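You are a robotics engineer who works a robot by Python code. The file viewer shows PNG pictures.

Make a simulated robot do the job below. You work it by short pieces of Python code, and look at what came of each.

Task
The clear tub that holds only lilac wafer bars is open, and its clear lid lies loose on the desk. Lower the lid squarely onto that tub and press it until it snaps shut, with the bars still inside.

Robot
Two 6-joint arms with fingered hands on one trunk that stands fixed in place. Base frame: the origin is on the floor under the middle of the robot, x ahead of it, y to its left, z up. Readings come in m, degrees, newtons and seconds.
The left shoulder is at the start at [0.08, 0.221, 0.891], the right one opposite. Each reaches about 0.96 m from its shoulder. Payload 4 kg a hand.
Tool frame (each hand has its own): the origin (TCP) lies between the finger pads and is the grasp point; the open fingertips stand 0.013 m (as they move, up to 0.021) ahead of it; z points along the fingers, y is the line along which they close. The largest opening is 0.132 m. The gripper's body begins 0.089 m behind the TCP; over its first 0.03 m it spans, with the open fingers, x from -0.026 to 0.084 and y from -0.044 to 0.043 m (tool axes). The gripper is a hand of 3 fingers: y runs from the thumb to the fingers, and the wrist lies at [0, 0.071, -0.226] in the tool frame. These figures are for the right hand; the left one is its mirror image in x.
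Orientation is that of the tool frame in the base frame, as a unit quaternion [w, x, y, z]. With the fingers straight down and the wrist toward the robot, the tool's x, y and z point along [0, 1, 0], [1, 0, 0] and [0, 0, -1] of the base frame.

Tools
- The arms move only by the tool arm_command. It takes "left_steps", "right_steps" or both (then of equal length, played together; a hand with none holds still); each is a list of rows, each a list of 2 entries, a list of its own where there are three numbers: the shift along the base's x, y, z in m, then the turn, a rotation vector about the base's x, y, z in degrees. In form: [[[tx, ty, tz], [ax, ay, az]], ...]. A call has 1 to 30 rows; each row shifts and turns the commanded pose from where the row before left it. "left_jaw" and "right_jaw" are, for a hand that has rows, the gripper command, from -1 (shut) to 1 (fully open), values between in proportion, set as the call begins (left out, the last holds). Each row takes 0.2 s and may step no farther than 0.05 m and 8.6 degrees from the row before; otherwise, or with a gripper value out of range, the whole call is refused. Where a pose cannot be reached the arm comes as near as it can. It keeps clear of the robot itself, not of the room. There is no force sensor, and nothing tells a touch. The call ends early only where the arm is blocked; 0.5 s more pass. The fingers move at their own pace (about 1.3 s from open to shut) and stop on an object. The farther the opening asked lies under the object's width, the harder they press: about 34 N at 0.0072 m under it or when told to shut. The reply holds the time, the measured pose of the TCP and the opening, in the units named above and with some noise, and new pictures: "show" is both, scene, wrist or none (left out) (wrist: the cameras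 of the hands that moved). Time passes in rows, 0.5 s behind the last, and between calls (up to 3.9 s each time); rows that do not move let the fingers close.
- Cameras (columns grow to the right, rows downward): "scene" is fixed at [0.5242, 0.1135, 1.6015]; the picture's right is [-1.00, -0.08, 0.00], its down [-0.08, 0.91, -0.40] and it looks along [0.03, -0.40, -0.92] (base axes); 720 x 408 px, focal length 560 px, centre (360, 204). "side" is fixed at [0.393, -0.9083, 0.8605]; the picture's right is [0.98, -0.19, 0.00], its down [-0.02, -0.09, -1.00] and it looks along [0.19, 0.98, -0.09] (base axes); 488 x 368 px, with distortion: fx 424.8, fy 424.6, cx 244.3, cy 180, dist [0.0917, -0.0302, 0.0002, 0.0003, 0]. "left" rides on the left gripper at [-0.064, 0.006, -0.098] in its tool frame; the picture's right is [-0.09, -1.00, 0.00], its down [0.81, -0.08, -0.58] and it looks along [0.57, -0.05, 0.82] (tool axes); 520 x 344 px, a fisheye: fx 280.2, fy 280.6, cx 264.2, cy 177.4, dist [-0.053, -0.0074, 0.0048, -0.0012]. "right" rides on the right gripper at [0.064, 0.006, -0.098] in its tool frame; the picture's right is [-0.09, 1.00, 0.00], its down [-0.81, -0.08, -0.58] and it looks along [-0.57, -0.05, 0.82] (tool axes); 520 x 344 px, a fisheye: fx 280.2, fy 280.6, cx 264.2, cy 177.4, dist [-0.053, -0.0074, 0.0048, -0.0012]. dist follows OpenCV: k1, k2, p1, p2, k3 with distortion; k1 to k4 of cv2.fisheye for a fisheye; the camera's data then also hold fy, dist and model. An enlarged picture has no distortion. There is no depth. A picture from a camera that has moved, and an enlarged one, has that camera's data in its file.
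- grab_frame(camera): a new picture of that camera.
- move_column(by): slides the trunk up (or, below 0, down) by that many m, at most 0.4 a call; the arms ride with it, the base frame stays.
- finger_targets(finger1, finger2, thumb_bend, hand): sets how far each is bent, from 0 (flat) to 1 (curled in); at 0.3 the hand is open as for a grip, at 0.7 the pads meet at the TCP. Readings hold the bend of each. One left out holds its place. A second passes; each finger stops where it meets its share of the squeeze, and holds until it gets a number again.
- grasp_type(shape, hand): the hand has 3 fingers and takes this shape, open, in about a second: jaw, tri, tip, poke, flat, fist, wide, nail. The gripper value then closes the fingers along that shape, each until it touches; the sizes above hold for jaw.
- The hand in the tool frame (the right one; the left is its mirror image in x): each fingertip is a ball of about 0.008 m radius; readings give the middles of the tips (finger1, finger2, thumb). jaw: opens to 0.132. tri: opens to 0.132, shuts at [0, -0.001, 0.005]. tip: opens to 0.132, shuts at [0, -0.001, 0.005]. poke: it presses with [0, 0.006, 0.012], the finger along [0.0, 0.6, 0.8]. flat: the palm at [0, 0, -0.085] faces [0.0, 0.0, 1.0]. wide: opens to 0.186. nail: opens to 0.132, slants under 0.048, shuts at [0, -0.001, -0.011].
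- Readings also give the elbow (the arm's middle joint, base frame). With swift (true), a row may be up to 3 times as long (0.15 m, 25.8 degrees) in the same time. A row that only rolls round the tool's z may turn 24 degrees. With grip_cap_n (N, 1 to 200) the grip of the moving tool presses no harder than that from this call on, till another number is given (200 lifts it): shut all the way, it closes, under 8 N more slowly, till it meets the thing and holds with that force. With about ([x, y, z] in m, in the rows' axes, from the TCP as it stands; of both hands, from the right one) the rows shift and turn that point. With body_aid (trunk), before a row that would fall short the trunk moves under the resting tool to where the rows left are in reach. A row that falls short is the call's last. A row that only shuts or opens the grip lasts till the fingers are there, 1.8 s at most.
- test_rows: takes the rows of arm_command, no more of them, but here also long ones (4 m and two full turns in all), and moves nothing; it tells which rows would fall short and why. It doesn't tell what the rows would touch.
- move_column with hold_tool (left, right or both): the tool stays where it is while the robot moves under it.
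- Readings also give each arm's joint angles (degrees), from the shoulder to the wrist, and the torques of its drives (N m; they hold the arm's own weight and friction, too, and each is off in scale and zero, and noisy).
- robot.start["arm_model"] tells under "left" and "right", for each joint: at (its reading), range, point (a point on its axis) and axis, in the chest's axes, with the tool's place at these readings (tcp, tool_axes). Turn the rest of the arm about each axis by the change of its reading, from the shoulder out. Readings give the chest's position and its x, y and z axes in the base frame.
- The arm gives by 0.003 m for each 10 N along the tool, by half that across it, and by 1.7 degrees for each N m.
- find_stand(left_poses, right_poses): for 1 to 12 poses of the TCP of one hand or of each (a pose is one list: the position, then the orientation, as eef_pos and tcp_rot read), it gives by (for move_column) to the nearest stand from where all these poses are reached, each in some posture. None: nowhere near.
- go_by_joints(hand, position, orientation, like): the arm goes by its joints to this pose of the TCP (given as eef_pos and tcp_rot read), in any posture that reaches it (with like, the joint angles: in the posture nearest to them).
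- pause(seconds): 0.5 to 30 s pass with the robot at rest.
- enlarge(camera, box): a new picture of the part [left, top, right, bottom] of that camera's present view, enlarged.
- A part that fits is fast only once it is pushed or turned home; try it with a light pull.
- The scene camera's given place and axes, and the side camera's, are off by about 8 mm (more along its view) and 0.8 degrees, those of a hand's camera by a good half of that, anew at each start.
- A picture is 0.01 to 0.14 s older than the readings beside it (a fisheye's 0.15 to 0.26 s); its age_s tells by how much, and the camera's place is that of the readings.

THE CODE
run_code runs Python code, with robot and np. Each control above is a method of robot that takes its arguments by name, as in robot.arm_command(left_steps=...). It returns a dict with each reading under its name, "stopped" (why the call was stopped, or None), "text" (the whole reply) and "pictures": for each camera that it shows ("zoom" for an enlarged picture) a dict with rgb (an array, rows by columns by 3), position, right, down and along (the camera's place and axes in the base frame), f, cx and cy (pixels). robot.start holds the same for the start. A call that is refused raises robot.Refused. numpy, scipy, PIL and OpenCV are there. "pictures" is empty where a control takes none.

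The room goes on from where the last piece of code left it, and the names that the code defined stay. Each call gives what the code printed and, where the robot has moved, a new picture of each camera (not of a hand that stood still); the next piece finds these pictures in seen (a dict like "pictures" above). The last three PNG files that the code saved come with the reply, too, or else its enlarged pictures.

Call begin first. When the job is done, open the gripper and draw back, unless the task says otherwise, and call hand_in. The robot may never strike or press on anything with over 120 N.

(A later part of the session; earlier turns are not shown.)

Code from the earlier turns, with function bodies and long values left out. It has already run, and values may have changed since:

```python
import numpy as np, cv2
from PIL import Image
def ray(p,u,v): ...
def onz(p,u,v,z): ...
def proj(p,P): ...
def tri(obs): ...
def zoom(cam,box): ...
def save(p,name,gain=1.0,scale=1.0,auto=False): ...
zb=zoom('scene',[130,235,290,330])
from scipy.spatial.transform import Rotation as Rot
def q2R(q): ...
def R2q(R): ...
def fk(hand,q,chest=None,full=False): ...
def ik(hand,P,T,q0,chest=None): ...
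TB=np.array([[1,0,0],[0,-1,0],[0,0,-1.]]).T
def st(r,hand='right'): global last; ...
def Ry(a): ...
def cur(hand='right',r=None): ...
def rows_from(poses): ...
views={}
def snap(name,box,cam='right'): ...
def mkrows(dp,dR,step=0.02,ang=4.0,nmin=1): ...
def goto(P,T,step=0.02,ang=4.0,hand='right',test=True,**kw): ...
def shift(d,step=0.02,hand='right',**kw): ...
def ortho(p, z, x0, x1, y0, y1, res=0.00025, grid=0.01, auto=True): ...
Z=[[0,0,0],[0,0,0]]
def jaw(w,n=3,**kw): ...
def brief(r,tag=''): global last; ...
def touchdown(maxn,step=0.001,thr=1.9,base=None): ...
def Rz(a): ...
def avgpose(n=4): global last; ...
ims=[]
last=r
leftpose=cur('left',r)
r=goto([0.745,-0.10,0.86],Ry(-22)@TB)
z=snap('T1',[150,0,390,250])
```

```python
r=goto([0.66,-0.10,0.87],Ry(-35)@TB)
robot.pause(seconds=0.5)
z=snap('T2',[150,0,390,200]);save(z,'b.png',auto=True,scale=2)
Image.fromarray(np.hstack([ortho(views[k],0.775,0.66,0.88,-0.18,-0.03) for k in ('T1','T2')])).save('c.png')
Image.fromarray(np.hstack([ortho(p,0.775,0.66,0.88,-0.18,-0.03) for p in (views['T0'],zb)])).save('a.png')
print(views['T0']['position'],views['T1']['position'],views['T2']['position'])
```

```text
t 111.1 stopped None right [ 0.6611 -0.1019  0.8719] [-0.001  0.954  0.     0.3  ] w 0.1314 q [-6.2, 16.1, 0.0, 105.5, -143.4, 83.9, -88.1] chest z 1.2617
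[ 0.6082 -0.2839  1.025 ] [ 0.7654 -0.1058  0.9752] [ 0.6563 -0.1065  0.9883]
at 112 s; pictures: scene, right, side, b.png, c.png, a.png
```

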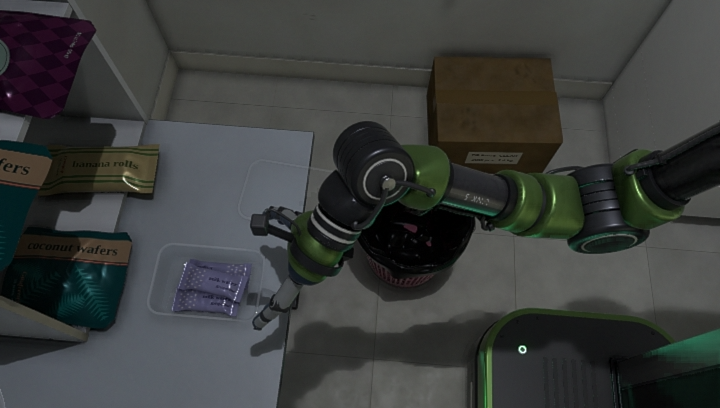

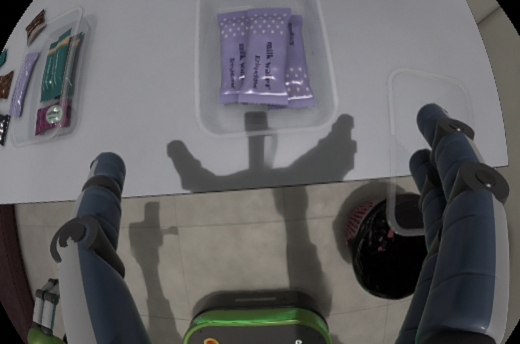

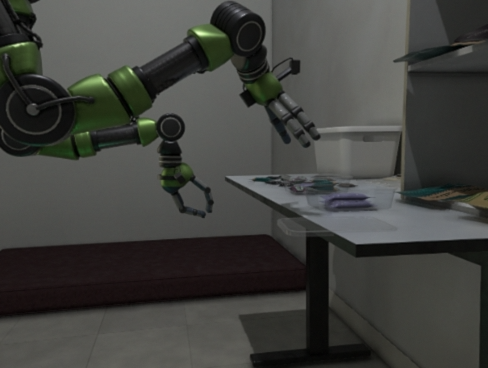

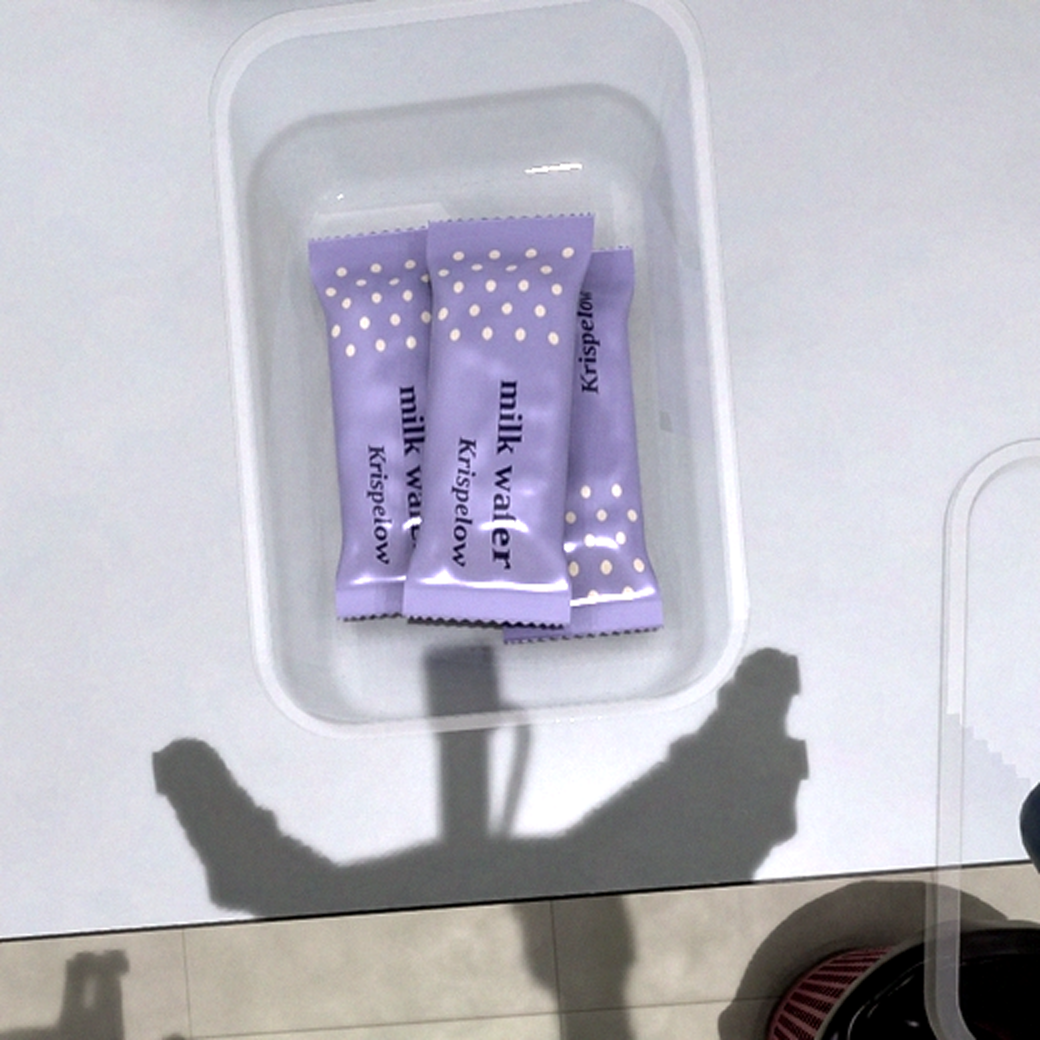

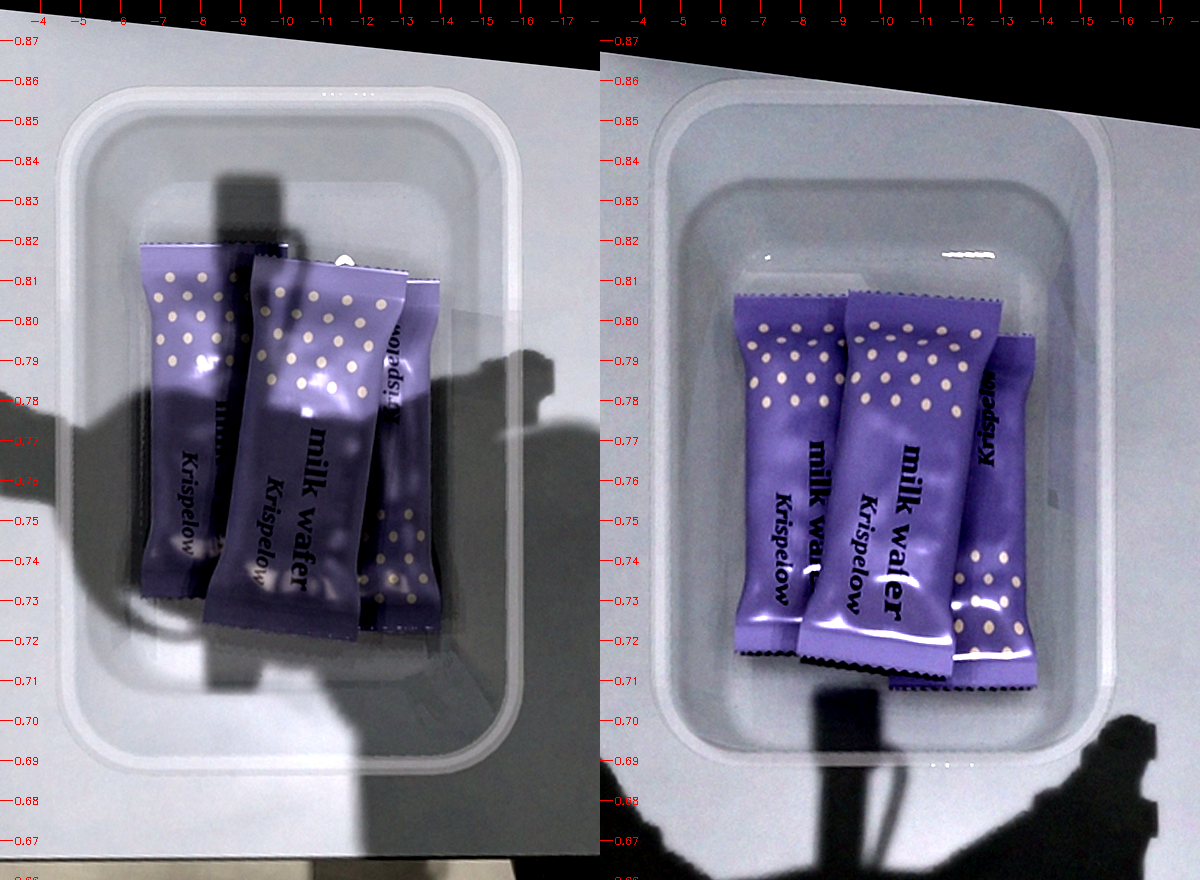

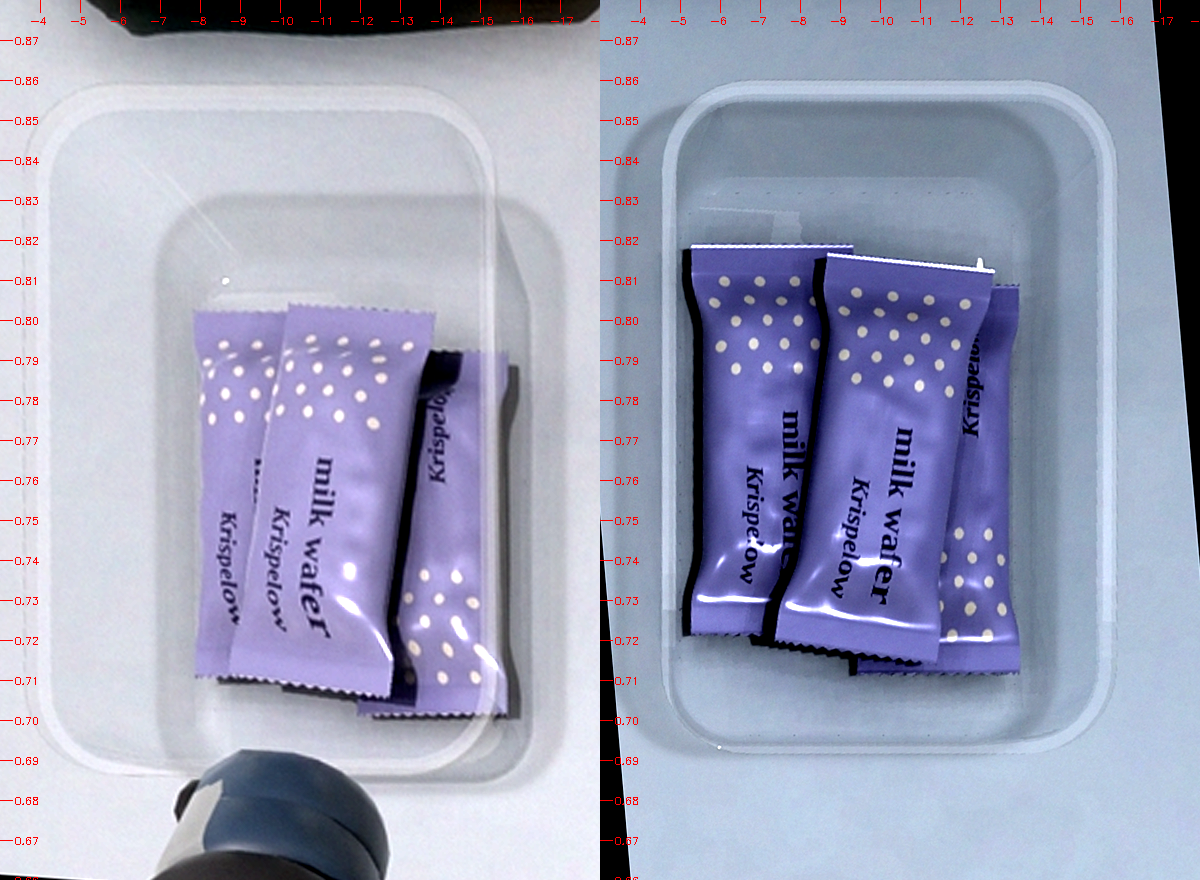

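```python
TH=np.array([[0,1,0],[0,0,1],[1,0,0.]]).T
print(np.linalg.det(TH))
for cz in (1.0,1.08,1.16,1.26):
    for hand in ('left','right'):
        for P,T in (([0.55,-0.26,0.732],Rz(-5.6)@TH),([0.592,-0.265,0.732],Rz(-5.6)@TH),([0.60,-0.2,0.80],TH),([0.672,-0.102,0.78],TH)):
            best=None
            for q0 in ([0,10,0,100,0,-50,0],[-50,10,0,100,60,-60,-60],[-50,10,0,100,-60,-60,60]):
                q,e=ik(hand,np.array(P),T,q0,[0.002,0,cz])
                if best is None or e<best[1]-1e-4: best=(q,e)
            q,e=best
            print(cz,hand,P,q.round(0),round(e,3),fk(hand,q,[0.002,0,cz],True)[2][[3,5]].round(2).tolist())
```

```text
1.0
1.0 left [0.55, -0.26, 0.732] [-62.  26.   0.  91. -40. -85.  48.] 0.0 [[0.17, 0.05, 0.68], [0.33, -0.24, 0.8]]
1.0 left [0.592, -0.265, 0.732] [-58.  30.   0.  85. -38. -81.  47.] 0.0 [[0.2, 0.03, 0.69], [0.37, -0.24, 0.8]]
1.0 left [0.6, -0.2, 0.8] [-55.  30.   0.  98. -39. -92.  41.] 0.0 [[0.21, 0.04, 0.69], [0.37, -0.2, 0.87]]
1.0 left [0.672, -0.102, 0.78] [-41.  25.   0. 102. -30. -86.  32.] 0.0 [[0.22, 0.09, 0.68], [0.45, -0.1, 0.85]]
1.0 right [0.55, -0.26, 0.732] [  4. -13.   0. 140.  -1. -77.   1.] 0.0 [[0.03, -0.22, 0.63], [0.33, -0.24, 0.8]]
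1.0 right [0.592, -0.265, 0.732] [  4.  -7.   0. 134.  -1. -78.   1.] 0.0 [[0.07, -0.22, 0.62], [0.37, -0.24, 0.8]]
1.0 right [0.6, -0.2, 0.8] [ -4.   2.   0. 139.  -3. -91.   3.] 0.0 [[0.13, -0.22, 0.63], [0.37, -0.2, 0.87]]
1.0 right [0.672, -0.102, 0.78] [-18.  12.   0. 122. -14. -85.  13.] 0.0 [[0.19, -0.19, 0.64], [0.45, -0.1, 0.85]]
1.08 left [0.55, -0.26, 0.732] [-62.  23.   0.  82. -41. -76.  56.] 0.0 [[0.17, 0.06, 0.75], [0.33, -0.24, 0.8]]
1.08 left [0.592, -0.265, 0.732] [-58.  27.   0.  76. -40. -72.  55.] 0.0 [[0.19, 0.05, 0.76], [0.37, -0.24, 0.8]]
1.08 left [0.6, -0.2, 0.8] [-55.  24.   0.  91. -39. -84.  48.] 0.0 [[0.19, 0.07, 0.75], [0.37, -0.2, 0.87]]
1.08 left [0.672, -0.102, 0.78] [-41.  20.   0.  95. -31. -76.  38.] 0.0 [[0.2, 0.11, 0.74], [0.45, -0.1, 0.85]]
1.08 right [0.55, -0.26, 0.732] [  4. -19.   0. 130.  -1. -61.   2.] 0.0 [[-0.01, -0.21, 0.71], [0.33, -0.24, 0.8]]
1.08 right [0.592, -0.265, 0.732] [  4. -12.   0. 125.  -1. -63.   1.] 0.0 [[0.04, -0.22, 0.71], [0.37, -0.24, 0.8]]
1.08 right [0.6, -0.2, 0.8] [ -4.  -7.   0. 132.  -3. -76.   3.] 0.0 [[0.07, -0.22, 0.7], [0.37, -0.2, 0.87]]
1.08 right [0.672, -0.102, 0.78] [-18.   5.   0. 115. -14. -72.  16.] 0.0 [[0.15, -0.2, 0.71], [0.45, -0.1, 0.85]]
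1.16 left [0.55, -0.26, 0.732] [-62.  22.   0.  70. -44. -66.  65.] 0.0 [[0.16, 0.06, 0.83], [0.33, -0.24, 0.8]]
1.16 left [0.592, -0.265, 0.732] [-58.  27.   0.  62. -43. -62.  64.] 0.0 [[0.19, 0.05, 0.84], [0.37, -0.24, 0.8]]
1.16 left [0.6, -0.2, 0.8] [-55.  21.   0.  82. -41. -74.  56.] 0.0 [[0.18, 0.08, 0.83], [0.37, -0.2, 0.87]]
1.16 left [0.672, -0.102, 0.78] [-41.  17.   0.  85. -34. -65.  45.] 0.0 [[0.19, 0.12, 0.81], [0.45, -0.1, 0.85]]
1.16 right [0.55, -0.26, 0.732] [  4. -21.   0. 118.  -2. -47.   2.] 0.0 [[-0.02, -0.21, 0.8], [0.33, -0.24, 0.8]]
1.16 right [0.592, -0.265, 0.732] [  4. -14.   0. 113.  -1. -49.   2.] 0.0 [[0.02, -0.22, 0.79], [0.37, -0.24, 0.8]]
1.16 right [0.6, -0.2, 0.8] [ -4. -12.   0. 122.  -4. -61.   4.] 0.0 [[0.04, -0.22, 0.79], [0.37, -0.2, 0.87]]
1.16 right [0.672, -0.102, 0.78] [-18.   1.   0. 106. -16. -60.  20.] 0.0 [[0.12, -0.21, 0.79], [0.45, -0.1, 0.85]]
1.26 left [0.55, -0.26, 0.732] [-62.  28.   0.  44. -53. -53.  83.] 0.0 [[0.18, 0.04, 0.95], [0.33, -0.24, 0.8]]
1.26 left [0.592, -0.265, 0.732] [-58.  36.   0.  30. -57. -46.  87.] 0.0 [[0.21, 0.01, 0.98], [0.37, -0.24, 0.8]]
1.26 left [0.6, -0.2, 0.8] [-55.  22.   0.  65. -45. -62.  68.] 0.0 [[0.18, 0.08, 0.93], [0.37, -0.2, 0.87]]
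1.26 left [0.672, -0.102, 0.78] [-41.  18.   0.  68. -40. -51.  57.] 0.0 [[0.19, 0.12, 0.92], [0.45, -0.1, 0.85]]
1.26 right [0.55, -0.26, 0.732] [  4. -19.   0. 100.  -2. -31.   3.] 0.0 [[-0.01, -0.21, 0.89], [0.33, -0.24, 0.8]]
1.26 right [0.592, -0.265, 0.732] [  4. -13.   0.  95.  -2. -32.   2.] 0.0 [[0.03, -0.22, 0.89], [0.37, -0.24, 0.8]]
1.26 right [0.6, -0.2, 0.8] [ -4. -13.   0. 107.  -4. -44.   6.] 0.0 [[0.03, -0.22, 0.89], [0.37, -0.2, 0.87]]
1.26 right [0.672, -0.102, 0.78] [-18.   1.   0.  90. -20. -44.  27.] 0.0 [[0.12, -0.21, 0.89], [0.45, -0.1, 0.85]]
at 112 s; pictures: none, as the robot has not moved
```

```python
ch=np.array(last['chest position']);qa=np.array(last['right_joint angles'])
qp=np.array([27,60,0,68,-138,100,-90.])
P,T,pts=fk('right',qp,ch,True);print(P,pts[[3,5]])
qm=np.array([12,30,0,100,-140,90,-90.])
path=[qa+(qm-qa)*s for s in np.linspace(0,1,10)]+[qm+(qp-qm)*s for s in np.linspace(0,1,13)[1:]]
poses=[fk('right',q,ch) for q in path];print([p[0].round(2).tolist() for p in poses[::2]])
rows=rows_from(poses);print(max(np.linalg.norm(r[0]) for r in rows))
tx=robot.test_rows(right_steps=rows)['text'];print(tx)
if 'every row' in tx:
    r=st(robot.arm_command(right_steps=rows))
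    r=st(robot.move_column(by=-0.08))
    p,t=cur('left');print(p)
    rows1=mkrows(np.array([0.53,0.15,0.76])-p,TH@t.T,0.02,4)
    rows2=mkrows(np.array([0.0,-0.408,-0.02]),Rz(-5.6),0.03,4)
    print(robot.test_rows(left_steps=rows1+rows2)['text'])
```

```text
[ 0.77599274 -0.48974095  1.09323337] [[ 0.38584985 -0.37672013  1.10845363]
 [ 0.64621283 -0.50965027  1.28989334]]
[[0.66, -0.1, 0.88], [0.68, -0.14, 0.9], [0.7, -0.18, 0.92], [0.72, -0.22, 0.94], [0.73, -0.26, 0.96], [0.74, -0.3, 0.98], [0.76, -0.34, 1.0], [0.77, -0.37, 1.02], [0.78, -0.4, 1.04], [0.78, -0.44, 1.06], [0.78, -0.47, 1.08]]
0.025878447567032805
every row is in reach
right fingertips at the last pose, as now bent (base frame): [[0.763, -0.564, 1.091], [0.743, -0.557, 1.079], [0.804, -0.42, 1.08]]
t 116.8 stopped None right [ 0.7775 -0.4911  1.0834] [ 0.064  0.952 -0.163  0.253] w 0.1314 q [27.1, 59.5, 0.0, 68.6, -137.8, 100.4, -90.4] chest z 1.2614
t 118.4 stopped None right [ 0.7783 -0.4905  1.0061] [ 0.063  0.952 -0.162  0.253] w 0.1314 q [27.1, 59.6, 0.0, 68.6, -137.8, 100.4, -90.3] chest z 1.1804
[0.5059 0.2199 0.6035]
every row is in reach
left fingertips at the last pose, as now bent (base frame): [[0.535, -0.269, 0.75], [0.538, -0.245, 0.75], [0.536, -0.257, 0.729]]
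at 118 s; pictures: scene, right, left, side
```

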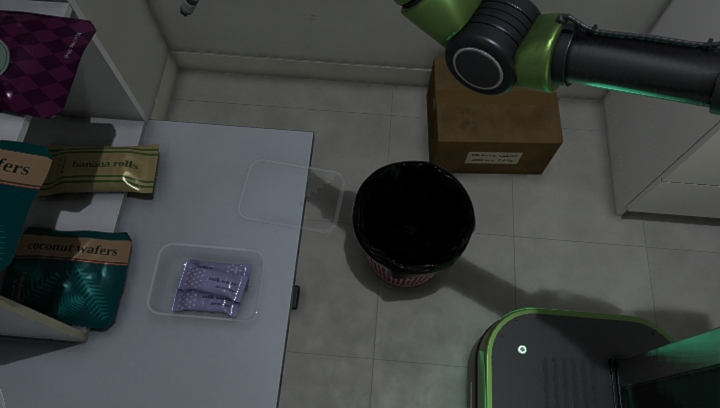

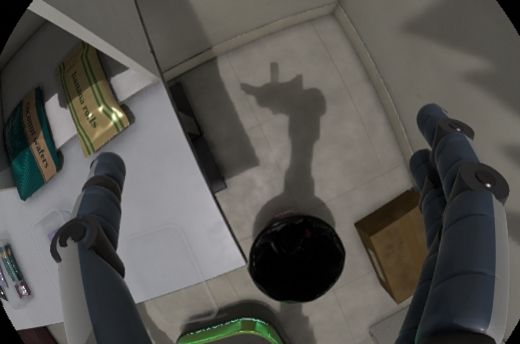

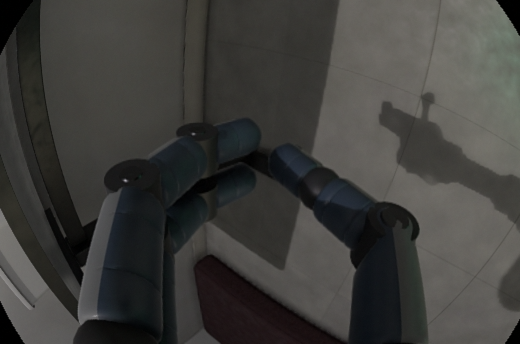

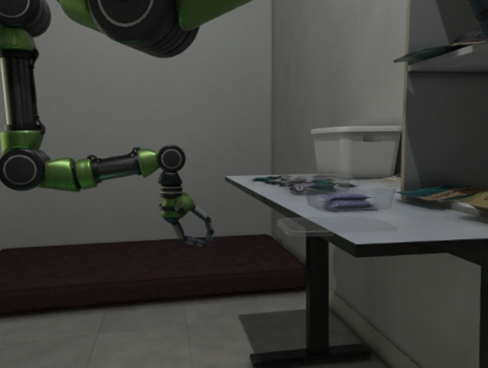

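```python
def briefL(r,tag=''):
    global last
    last=r
    p,t=cur('left',r)
    e=np.degrees(Rot.from_matrix(t@TH.T).as_rotvec())
    print(tag,p.round(4),'rot',e.round(2),'w',r['left_gripper_width'],'tq',r['left_joint torques'],'ch',r['chest position'][2],r['stopped'])
r=robot.arm_command(left_steps=rows1,left_jaw=0.04/0.132*2-1);briefL(r)
r=robot.arm_command(left_steps=rows2);briefL(r);print(r['left_joint angles'],r['left_fingertips'])
z=snap('s1',[230,170,400,270],'side');save(z,'a.png',gain=2.5,scale=2)
z=snap('c1',[230,130,410,260],'scene');Image.fromarray(ortho(z,0.734,0.50,0.78,-0.36,-0.18,res=0.0003)).save('c.png')
```

```text
[0.5308 0.1528 0.7591] rot [ 0.17 -0.17 -0.17] w 0.0397 tq [-0.03, 4.42, -0.37, 5.62, -0.07, 0.84, 0.03] ch 1.1804 None
 [ 0.5334 -0.2571  0.7375] rot [ 0.11 -0.34 -5.16] w 0.0397 tq [0.12, 22.85, 0.23, 6.16, -0.61, 0.45, 0.04] ch 1.1805 None
[-63.6, 20.2, 0.0, 70.6, -45.6, -66.8, 68.0] [[-0.0126, 0.0282, 0.0054], [0.0125, 0.028, 0.0052], [-0.0003, -0.0291, 0.0035]]
at 125 s; pictures: scene, left, side, a.png, c.png
```

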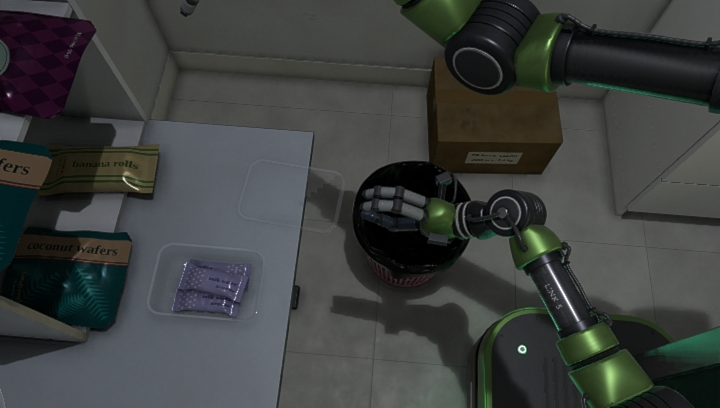

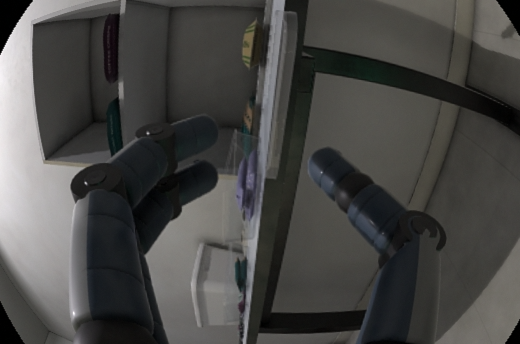

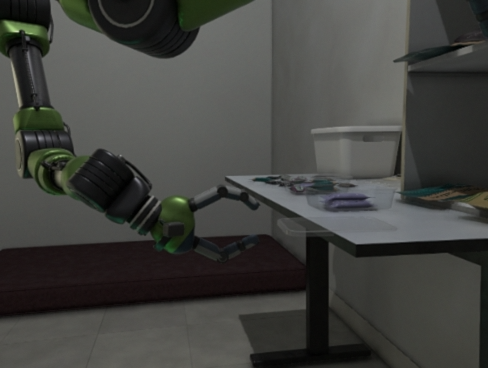

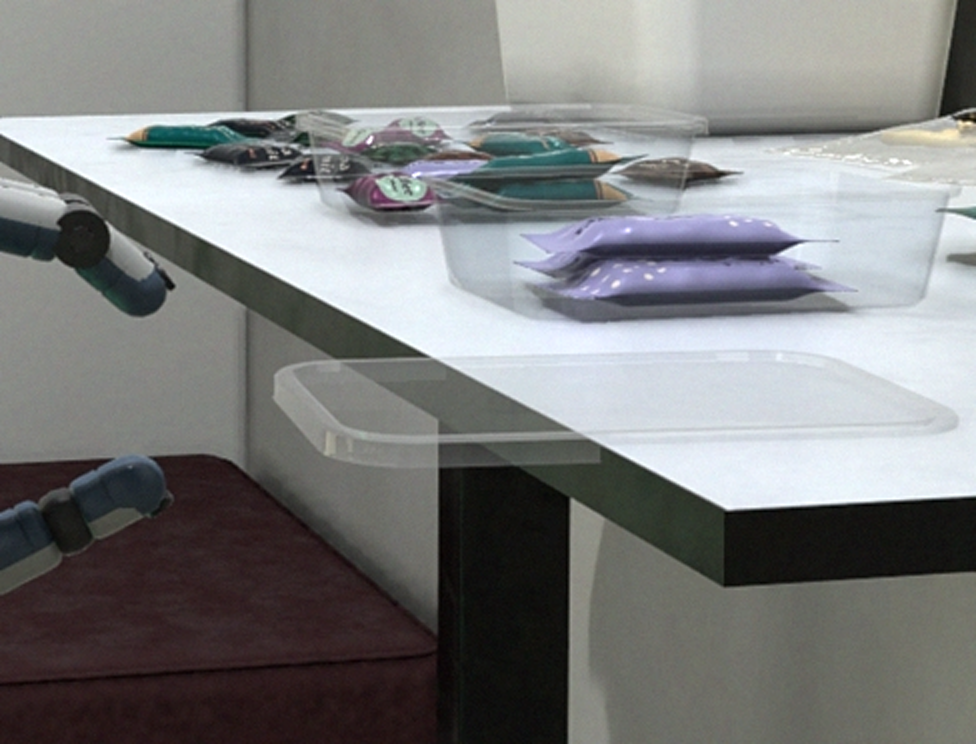

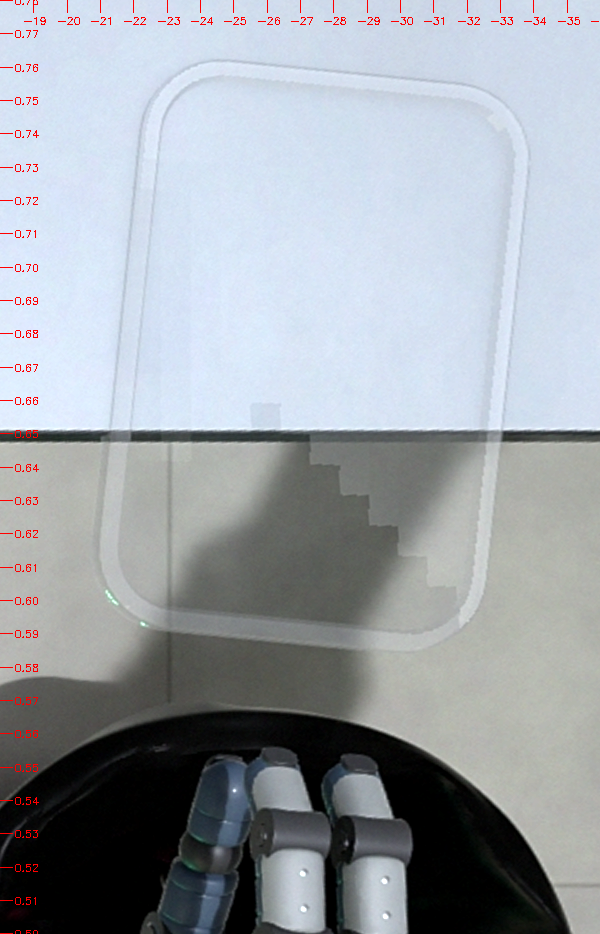

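```python
p,t=cur('left')
d=np.array([0.555,-0.2617,0.732])-p
r=robot.arm_command(left_steps=mkrows(d,Rz(-5.6)@TH@t.T,0.008),left_jaw=0.03/0.132*2-1);briefL(r)
p,t=cur('left')
d=np.array([0.592,-0.2653,0.732])-p
r=robot.arm_command(left_steps=mkrows(d,np.eye(3),0.006));briefL(r)
r=robot.arm_command(left_steps=[Z]*3,left_jaw=0.016/0.132*2-1);briefL(r);print(r['left_fingertips'])
z=snap('s1',[250,200,340,260],'side');save(z,'a.png',gain=2.5,scale=2)
z=snap('c1',[230,130,410,260],'scene');Image.fromarray(ortho(z,0.734,0.54,0.78,-0.36,-0.18,res=0.0003)).save('c.png')
z=snap('l1',[190,80,350,220],'left');save(z,'b.png',auto=True,scale=1.5)
```

```text
[ 0.5541 -0.2605  0.7323] rot [ 0.11  0.11 -6.07] w 0.028 tq [0.09, 22.88, -0.3, 6.28, -0.68, 0.4, 0.09] ch 1.1806 None
 [ 0.5904 -0.2658  0.7332] rot [ 0.17  0.17 -6.25] w 0.028 tq [0.48, 24.85, -0.27, 5.62, -0.71, 0.42, -0.02] ch 1.1806 None
 [ 0.5903 -0.2657  0.7331] rot [ 0.11  0.11 -5.84] w 0.0141 tq [0.02, 25.74, 0.29, 5.56, -0.79, 0.4, 0.06] ch 1.1806 None
[[-0.0122, 0.0157, 0.0056], [0.012, 0.0158, 0.0054], [-0.0004, -0.0175, 0.0041]]
at 130 s; pictures: scene, left, side, a.png, c.png, b.png
```

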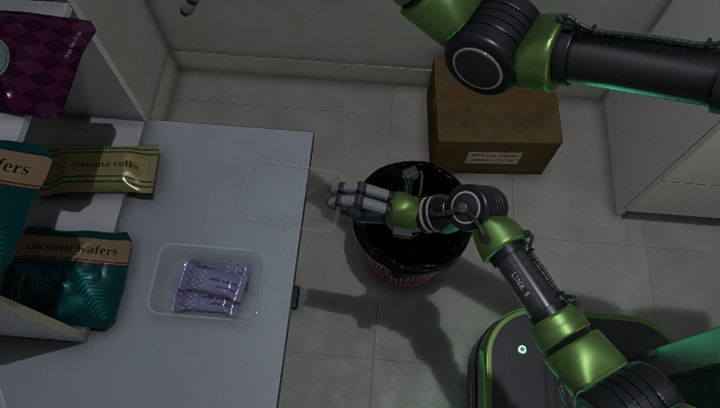

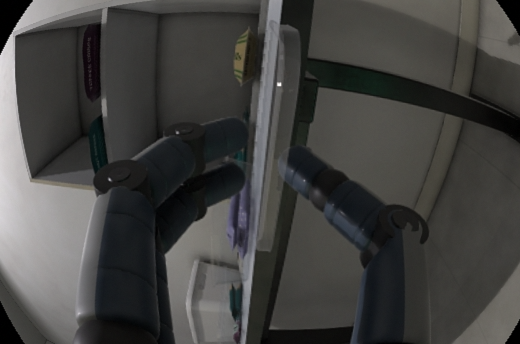

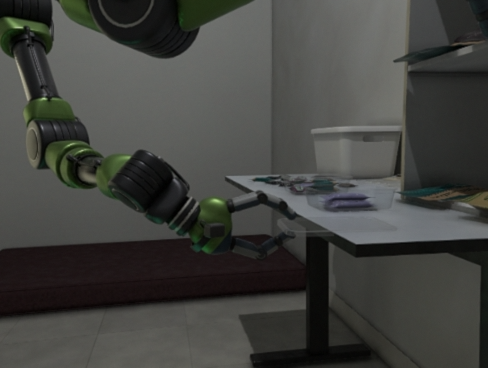

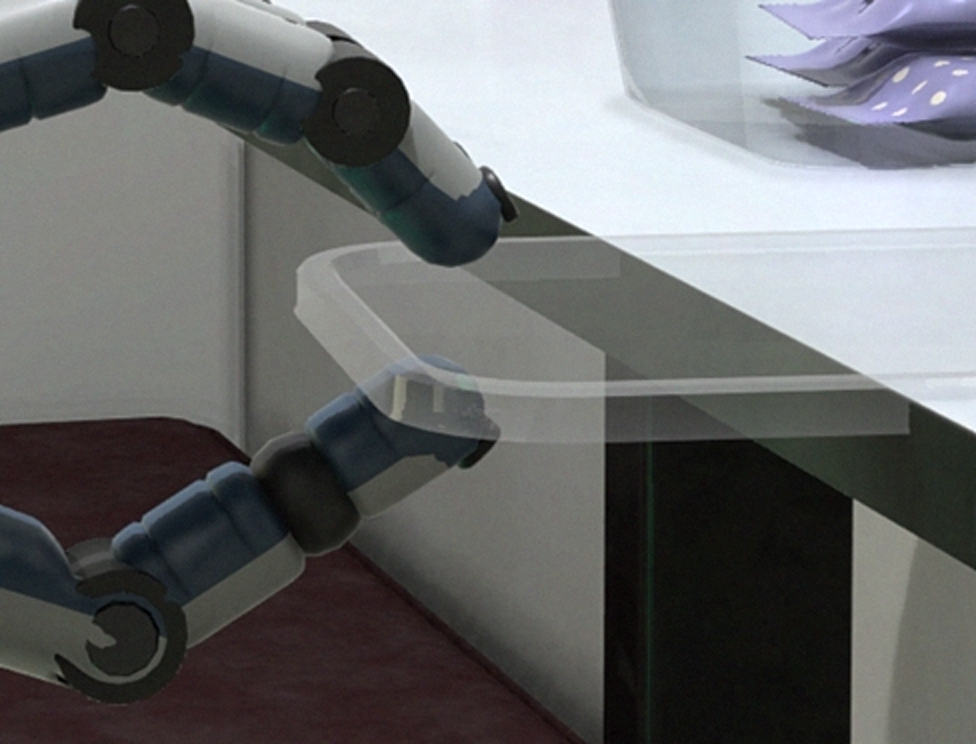

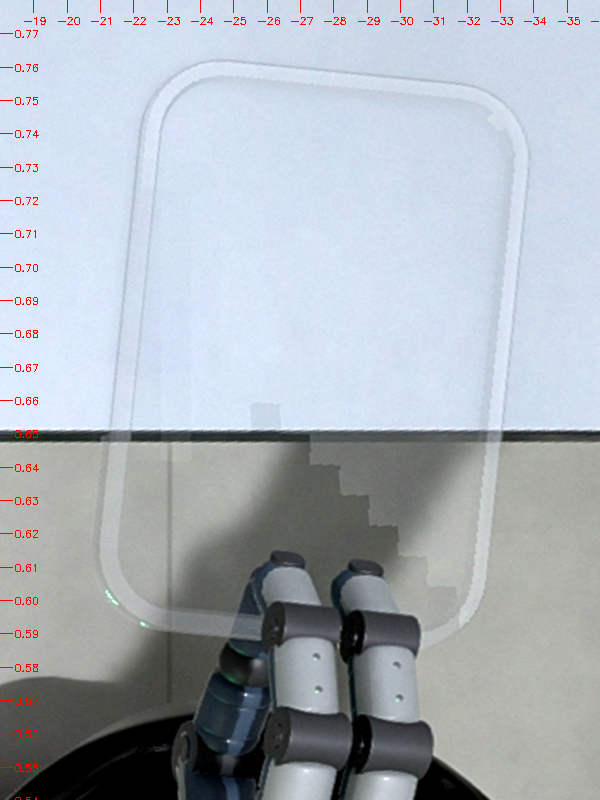

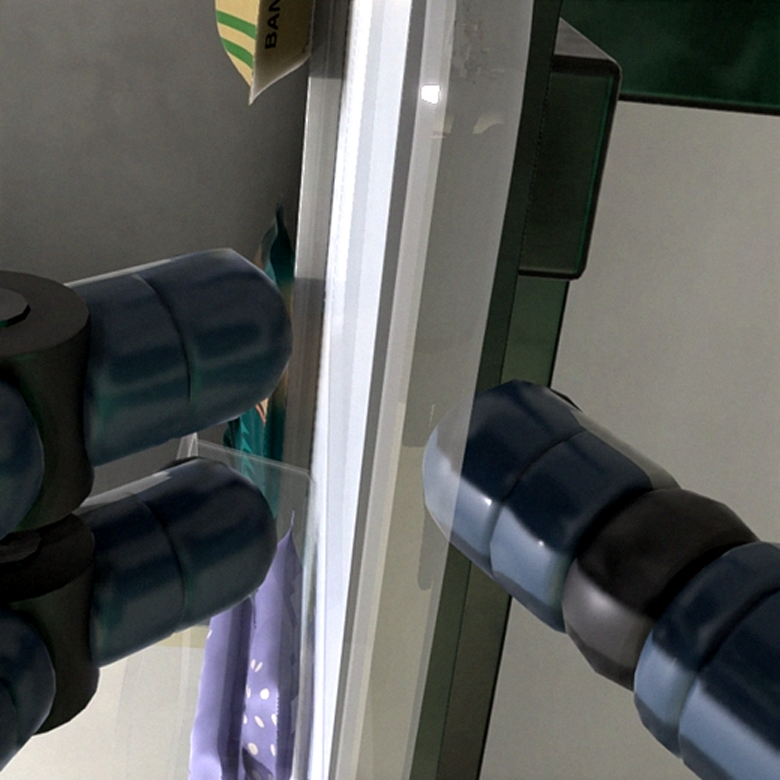

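```python
r=robot.arm_command(left_steps=[[[0,0,-0.0015],[0,0,0]]]);briefL(r)
r=robot.arm_command(left_steps=[Z]*6,left_jaw=-1,grip_cap_n=6);briefL(r);print(r['left_fingertips'])
r=robot.arm_command(left_steps=[Z]*4,left_jaw=-1,grip_cap_n=15);briefL(r);print(r['left_fingertips'])
z=snap('s1',[250,190,410,270],'side');save(z,'a.png',gain=2.5,scale=2)
z=snap('c1',[230,130,410,260],'scene');Image.fromarray(ortho(z,0.734,0.54,0.78,-0.36,-0.18,res=0.0003)).save('c.png')
z=snap('l1',[190,80,350,220],'left');save(z,'b.png',auto=True,scale=1.5)
```

```text
[ 0.5909 -0.2663  0.733 ] rot [ 0.17  0.17 -6.02] w 0.0152 tq [-0.52, 26.75, -0.01, 5.94, -0.75, 0.46, 0.15] ch 1.1806 None
 [ 0.591  -0.266   0.7334] rot [ 0.17  0.17 -6.02] w 0.0003 tq [-0.33, 25.79, -0.52, 6.49, -0.9, 0.4, 0.2] ch 1.1805 None
[[-0.0122, 0.009, 0.0049], [0.0116, 0.0093, 0.0045], [0.0014, -0.0077, 0.0035]]
 [ 0.5907 -0.266   0.7333] rot [ 0.06  0.17 -6.13] w 0.0003 tq [0.11, 26.25, 0.32, 5.46, -0.69, 0.46, 0.08] ch 1.1806 None
[[-0.012, 0.0079, 0.0055], [0.0124, 0.0078, 0.0059], [-0.0004, -0.0063, 0.0041]]
at 133 s; pictures: scene, left, side, a.png, c.png, b.png
```

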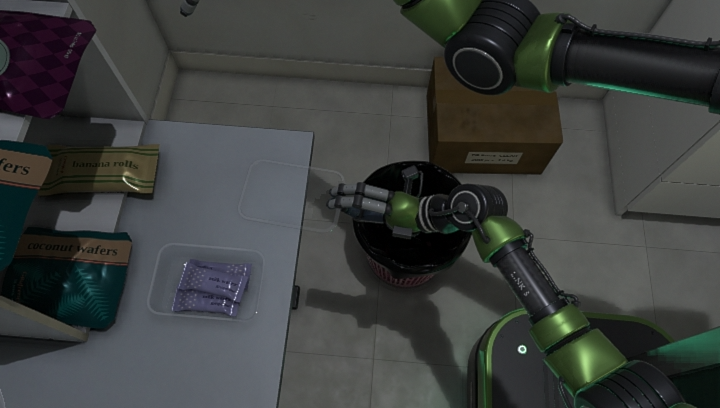

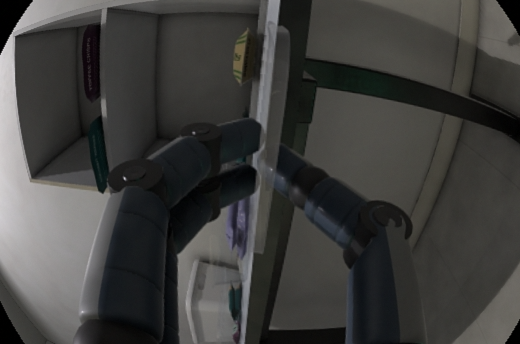

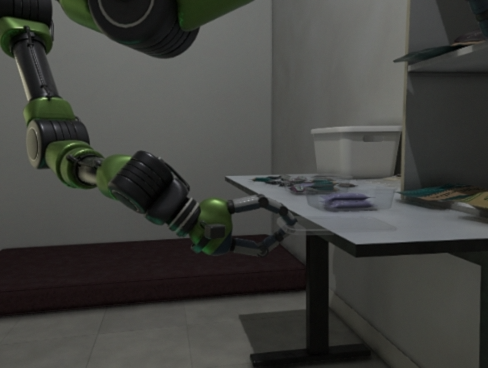

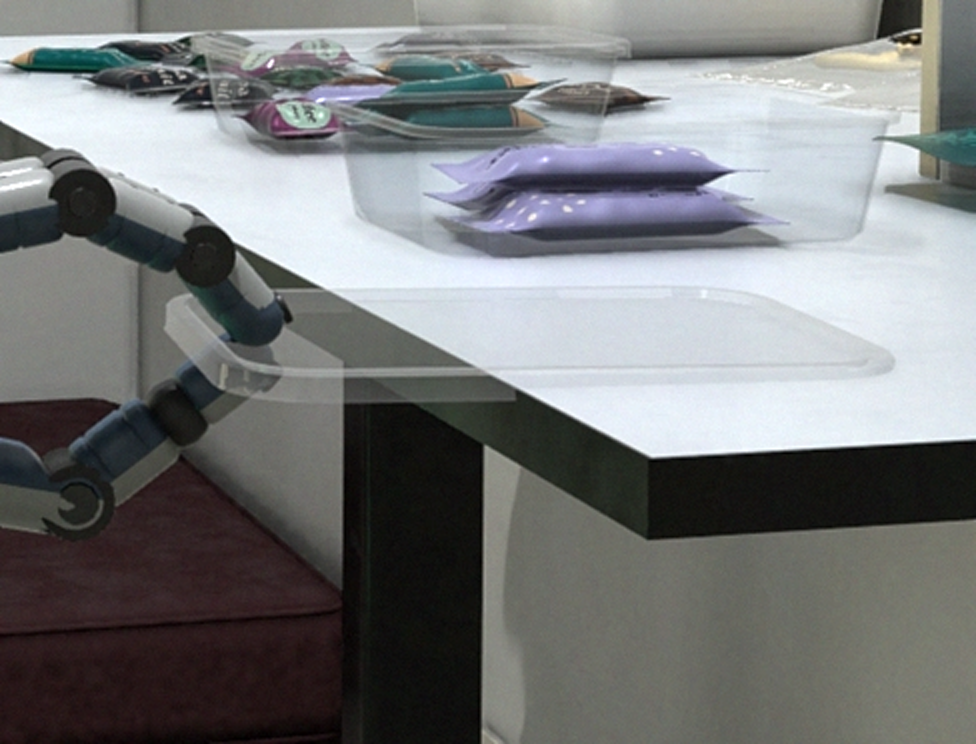

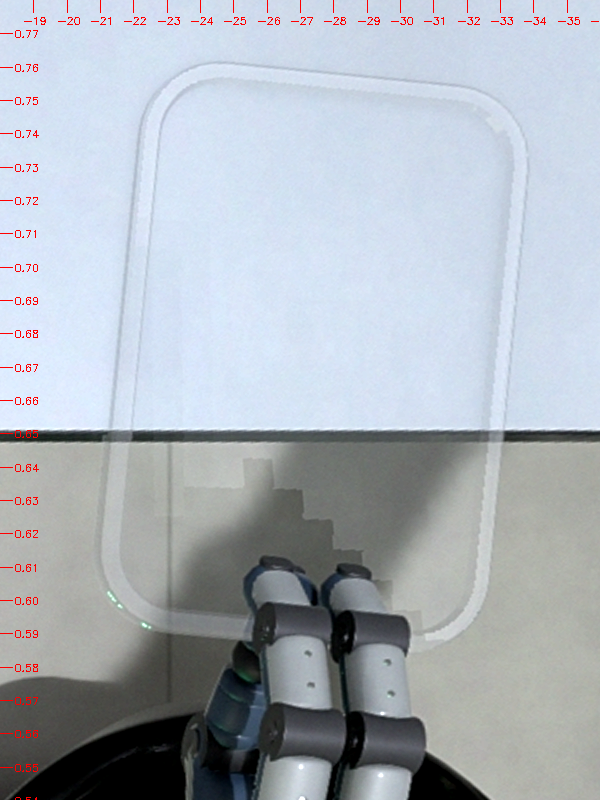

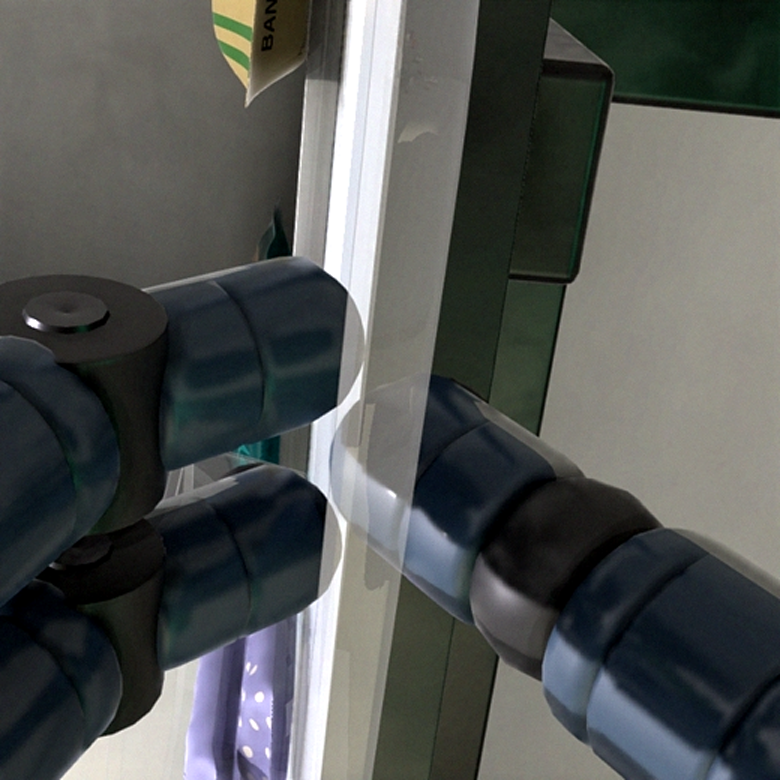

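```python
r=robot.arm_command(left_steps=[[[0,0,0.002],[0,0,0]]]*6);briefL(r);print(r['left_fingertips'])
z=snap('s1',[250,180,410,260],'side');save(z,'a.png',gain=2.5,scale=2)
r=robot.pause(seconds=1.5);briefL(r);print(r['left_fingertips'])
z=snap('s2',[250,180,410,260],'side');save(z,'b.png',gain=2.5,scale=2)
z=snap('c1',[230,130,410,260],'scene');Image.fromarray(ortho(z,0.747,0.54,0.78,-0.36,-0.18,res=0.0003)).save('c.png')
```

```text
[ 0.5898 -0.2651  0.744 ] rot [ 0.11  0.23 -5.96] w 0.0003 tq [-0.49, 26.64, -0.06, 5.56, -0.88, 0.37, 0.17] ch 1.1805 None
[[-0.012, 0.0079, 0.0055], [0.0124, 0.0078, 0.0059], [-0.0004, -0.0063, 0.0041]]
 [ 0.5897 -0.2648  0.7436] rot [ 0.11  0.11 -6.07] w 0.0003 tq [-0.24, 25.61, -0.18, 6.07, -0.83, 0.48, 0.06] ch 1.1806 None
[[-0.012, 0.0079, 0.0055], [0.0124, 0.0078, 0.0059], [-0.0004, -0.0063, 0.0041]]
at 137 s; pictures: scene, left, side, a.png, b.png, c.png
```

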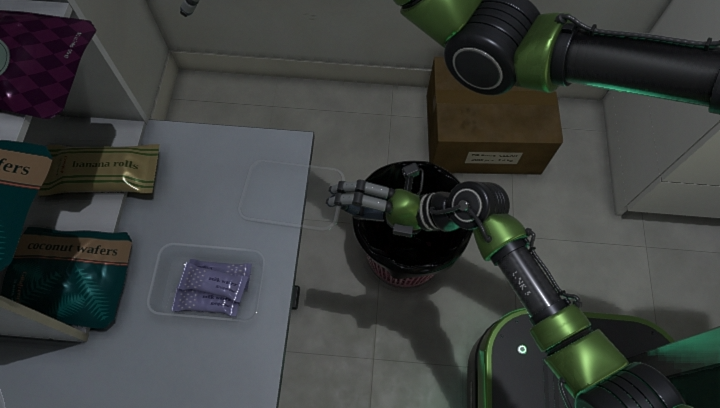

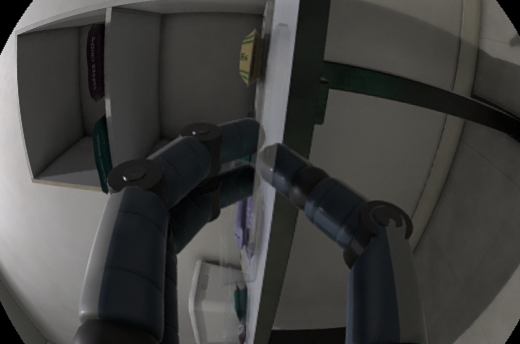

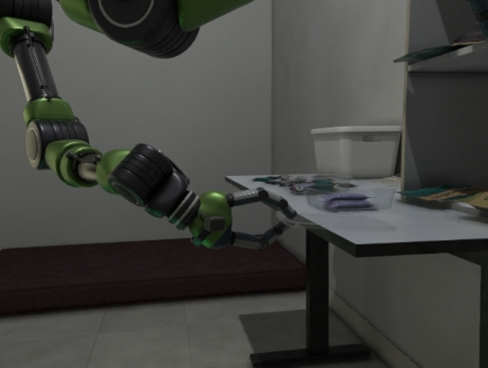

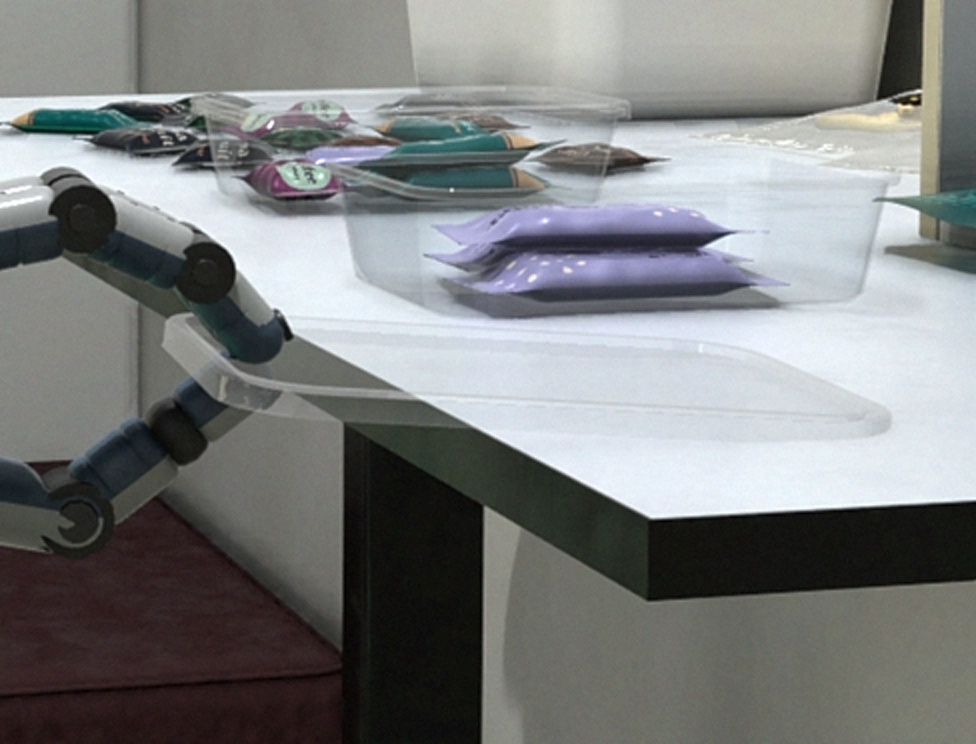

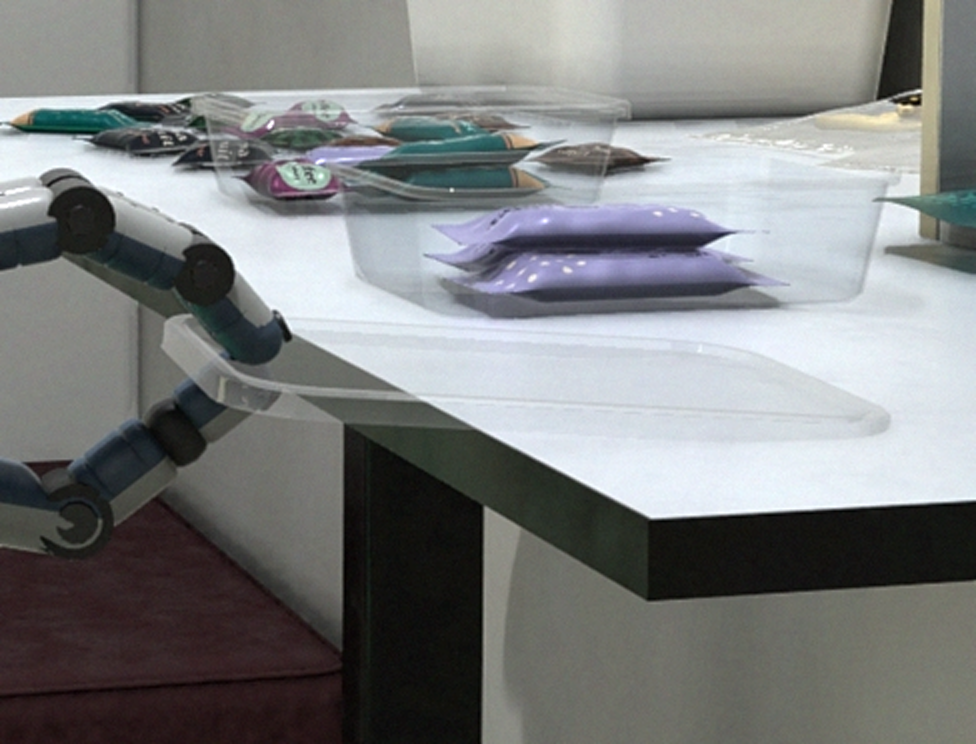

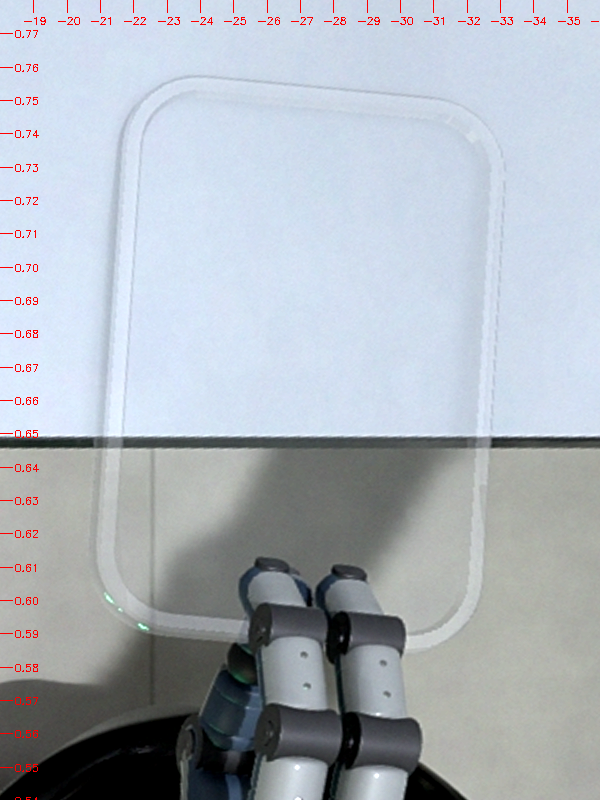

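```python
p,t=cur('left')
ax=t[:,0]  # tool x ~ base +y
r=robot.arm_command(left_steps=[[[0,0,0],(-ax*1.25).tolist()]]*8,about=(t@[0,0,0.005]).tolist());briefL(r);print(r['left_fingertips'])
z=snap('s1',[250,180,410,260],'side');save(z,'a.png',gain=2.5,scale=2)
r=robot.pause(seconds=2);briefL(r);print(r['left_fingertips'])
z=snap('s2',[250,180,410,260],'side');save(z,'b.png',gain=2.5,scale=2)
z=snap('c1',[230,130,410,260],'scene');Image.fromarray(ortho(z,0.747,0.54,0.78,-0.36,-0.18,res=0.0003)).save('c.png')
```

```text
[ 0.5926 -0.2642  0.7436] rot [-0.4  -9.81 -5.91] w 0.0003 tq [0.06, 27.28, 0.02, 5.4, -0.93, 0.38, 0.1] ch 1.1806 None
[[-0.012, 0.0079, 0.0055], [0.0124, 0.0078, 0.0059], [0.0002, -0.0071, 0.0041]]
 [ 0.5922 -0.2643  0.7436] rot [-0.4  -9.7  -5.91] w 0.0003 tq [-0.05, 26.37, -0.31, 5.5, -0.89, 0.3, 0.04] ch 1.1806 None
[[-0.012, 0.0079, 0.0055], [0.0124, 0.0078, 0.0059], [0.0002, -0.0071, 0.0041]]
at 141 s; pictures: scene, left, side, a.png, b.png, c.png
```

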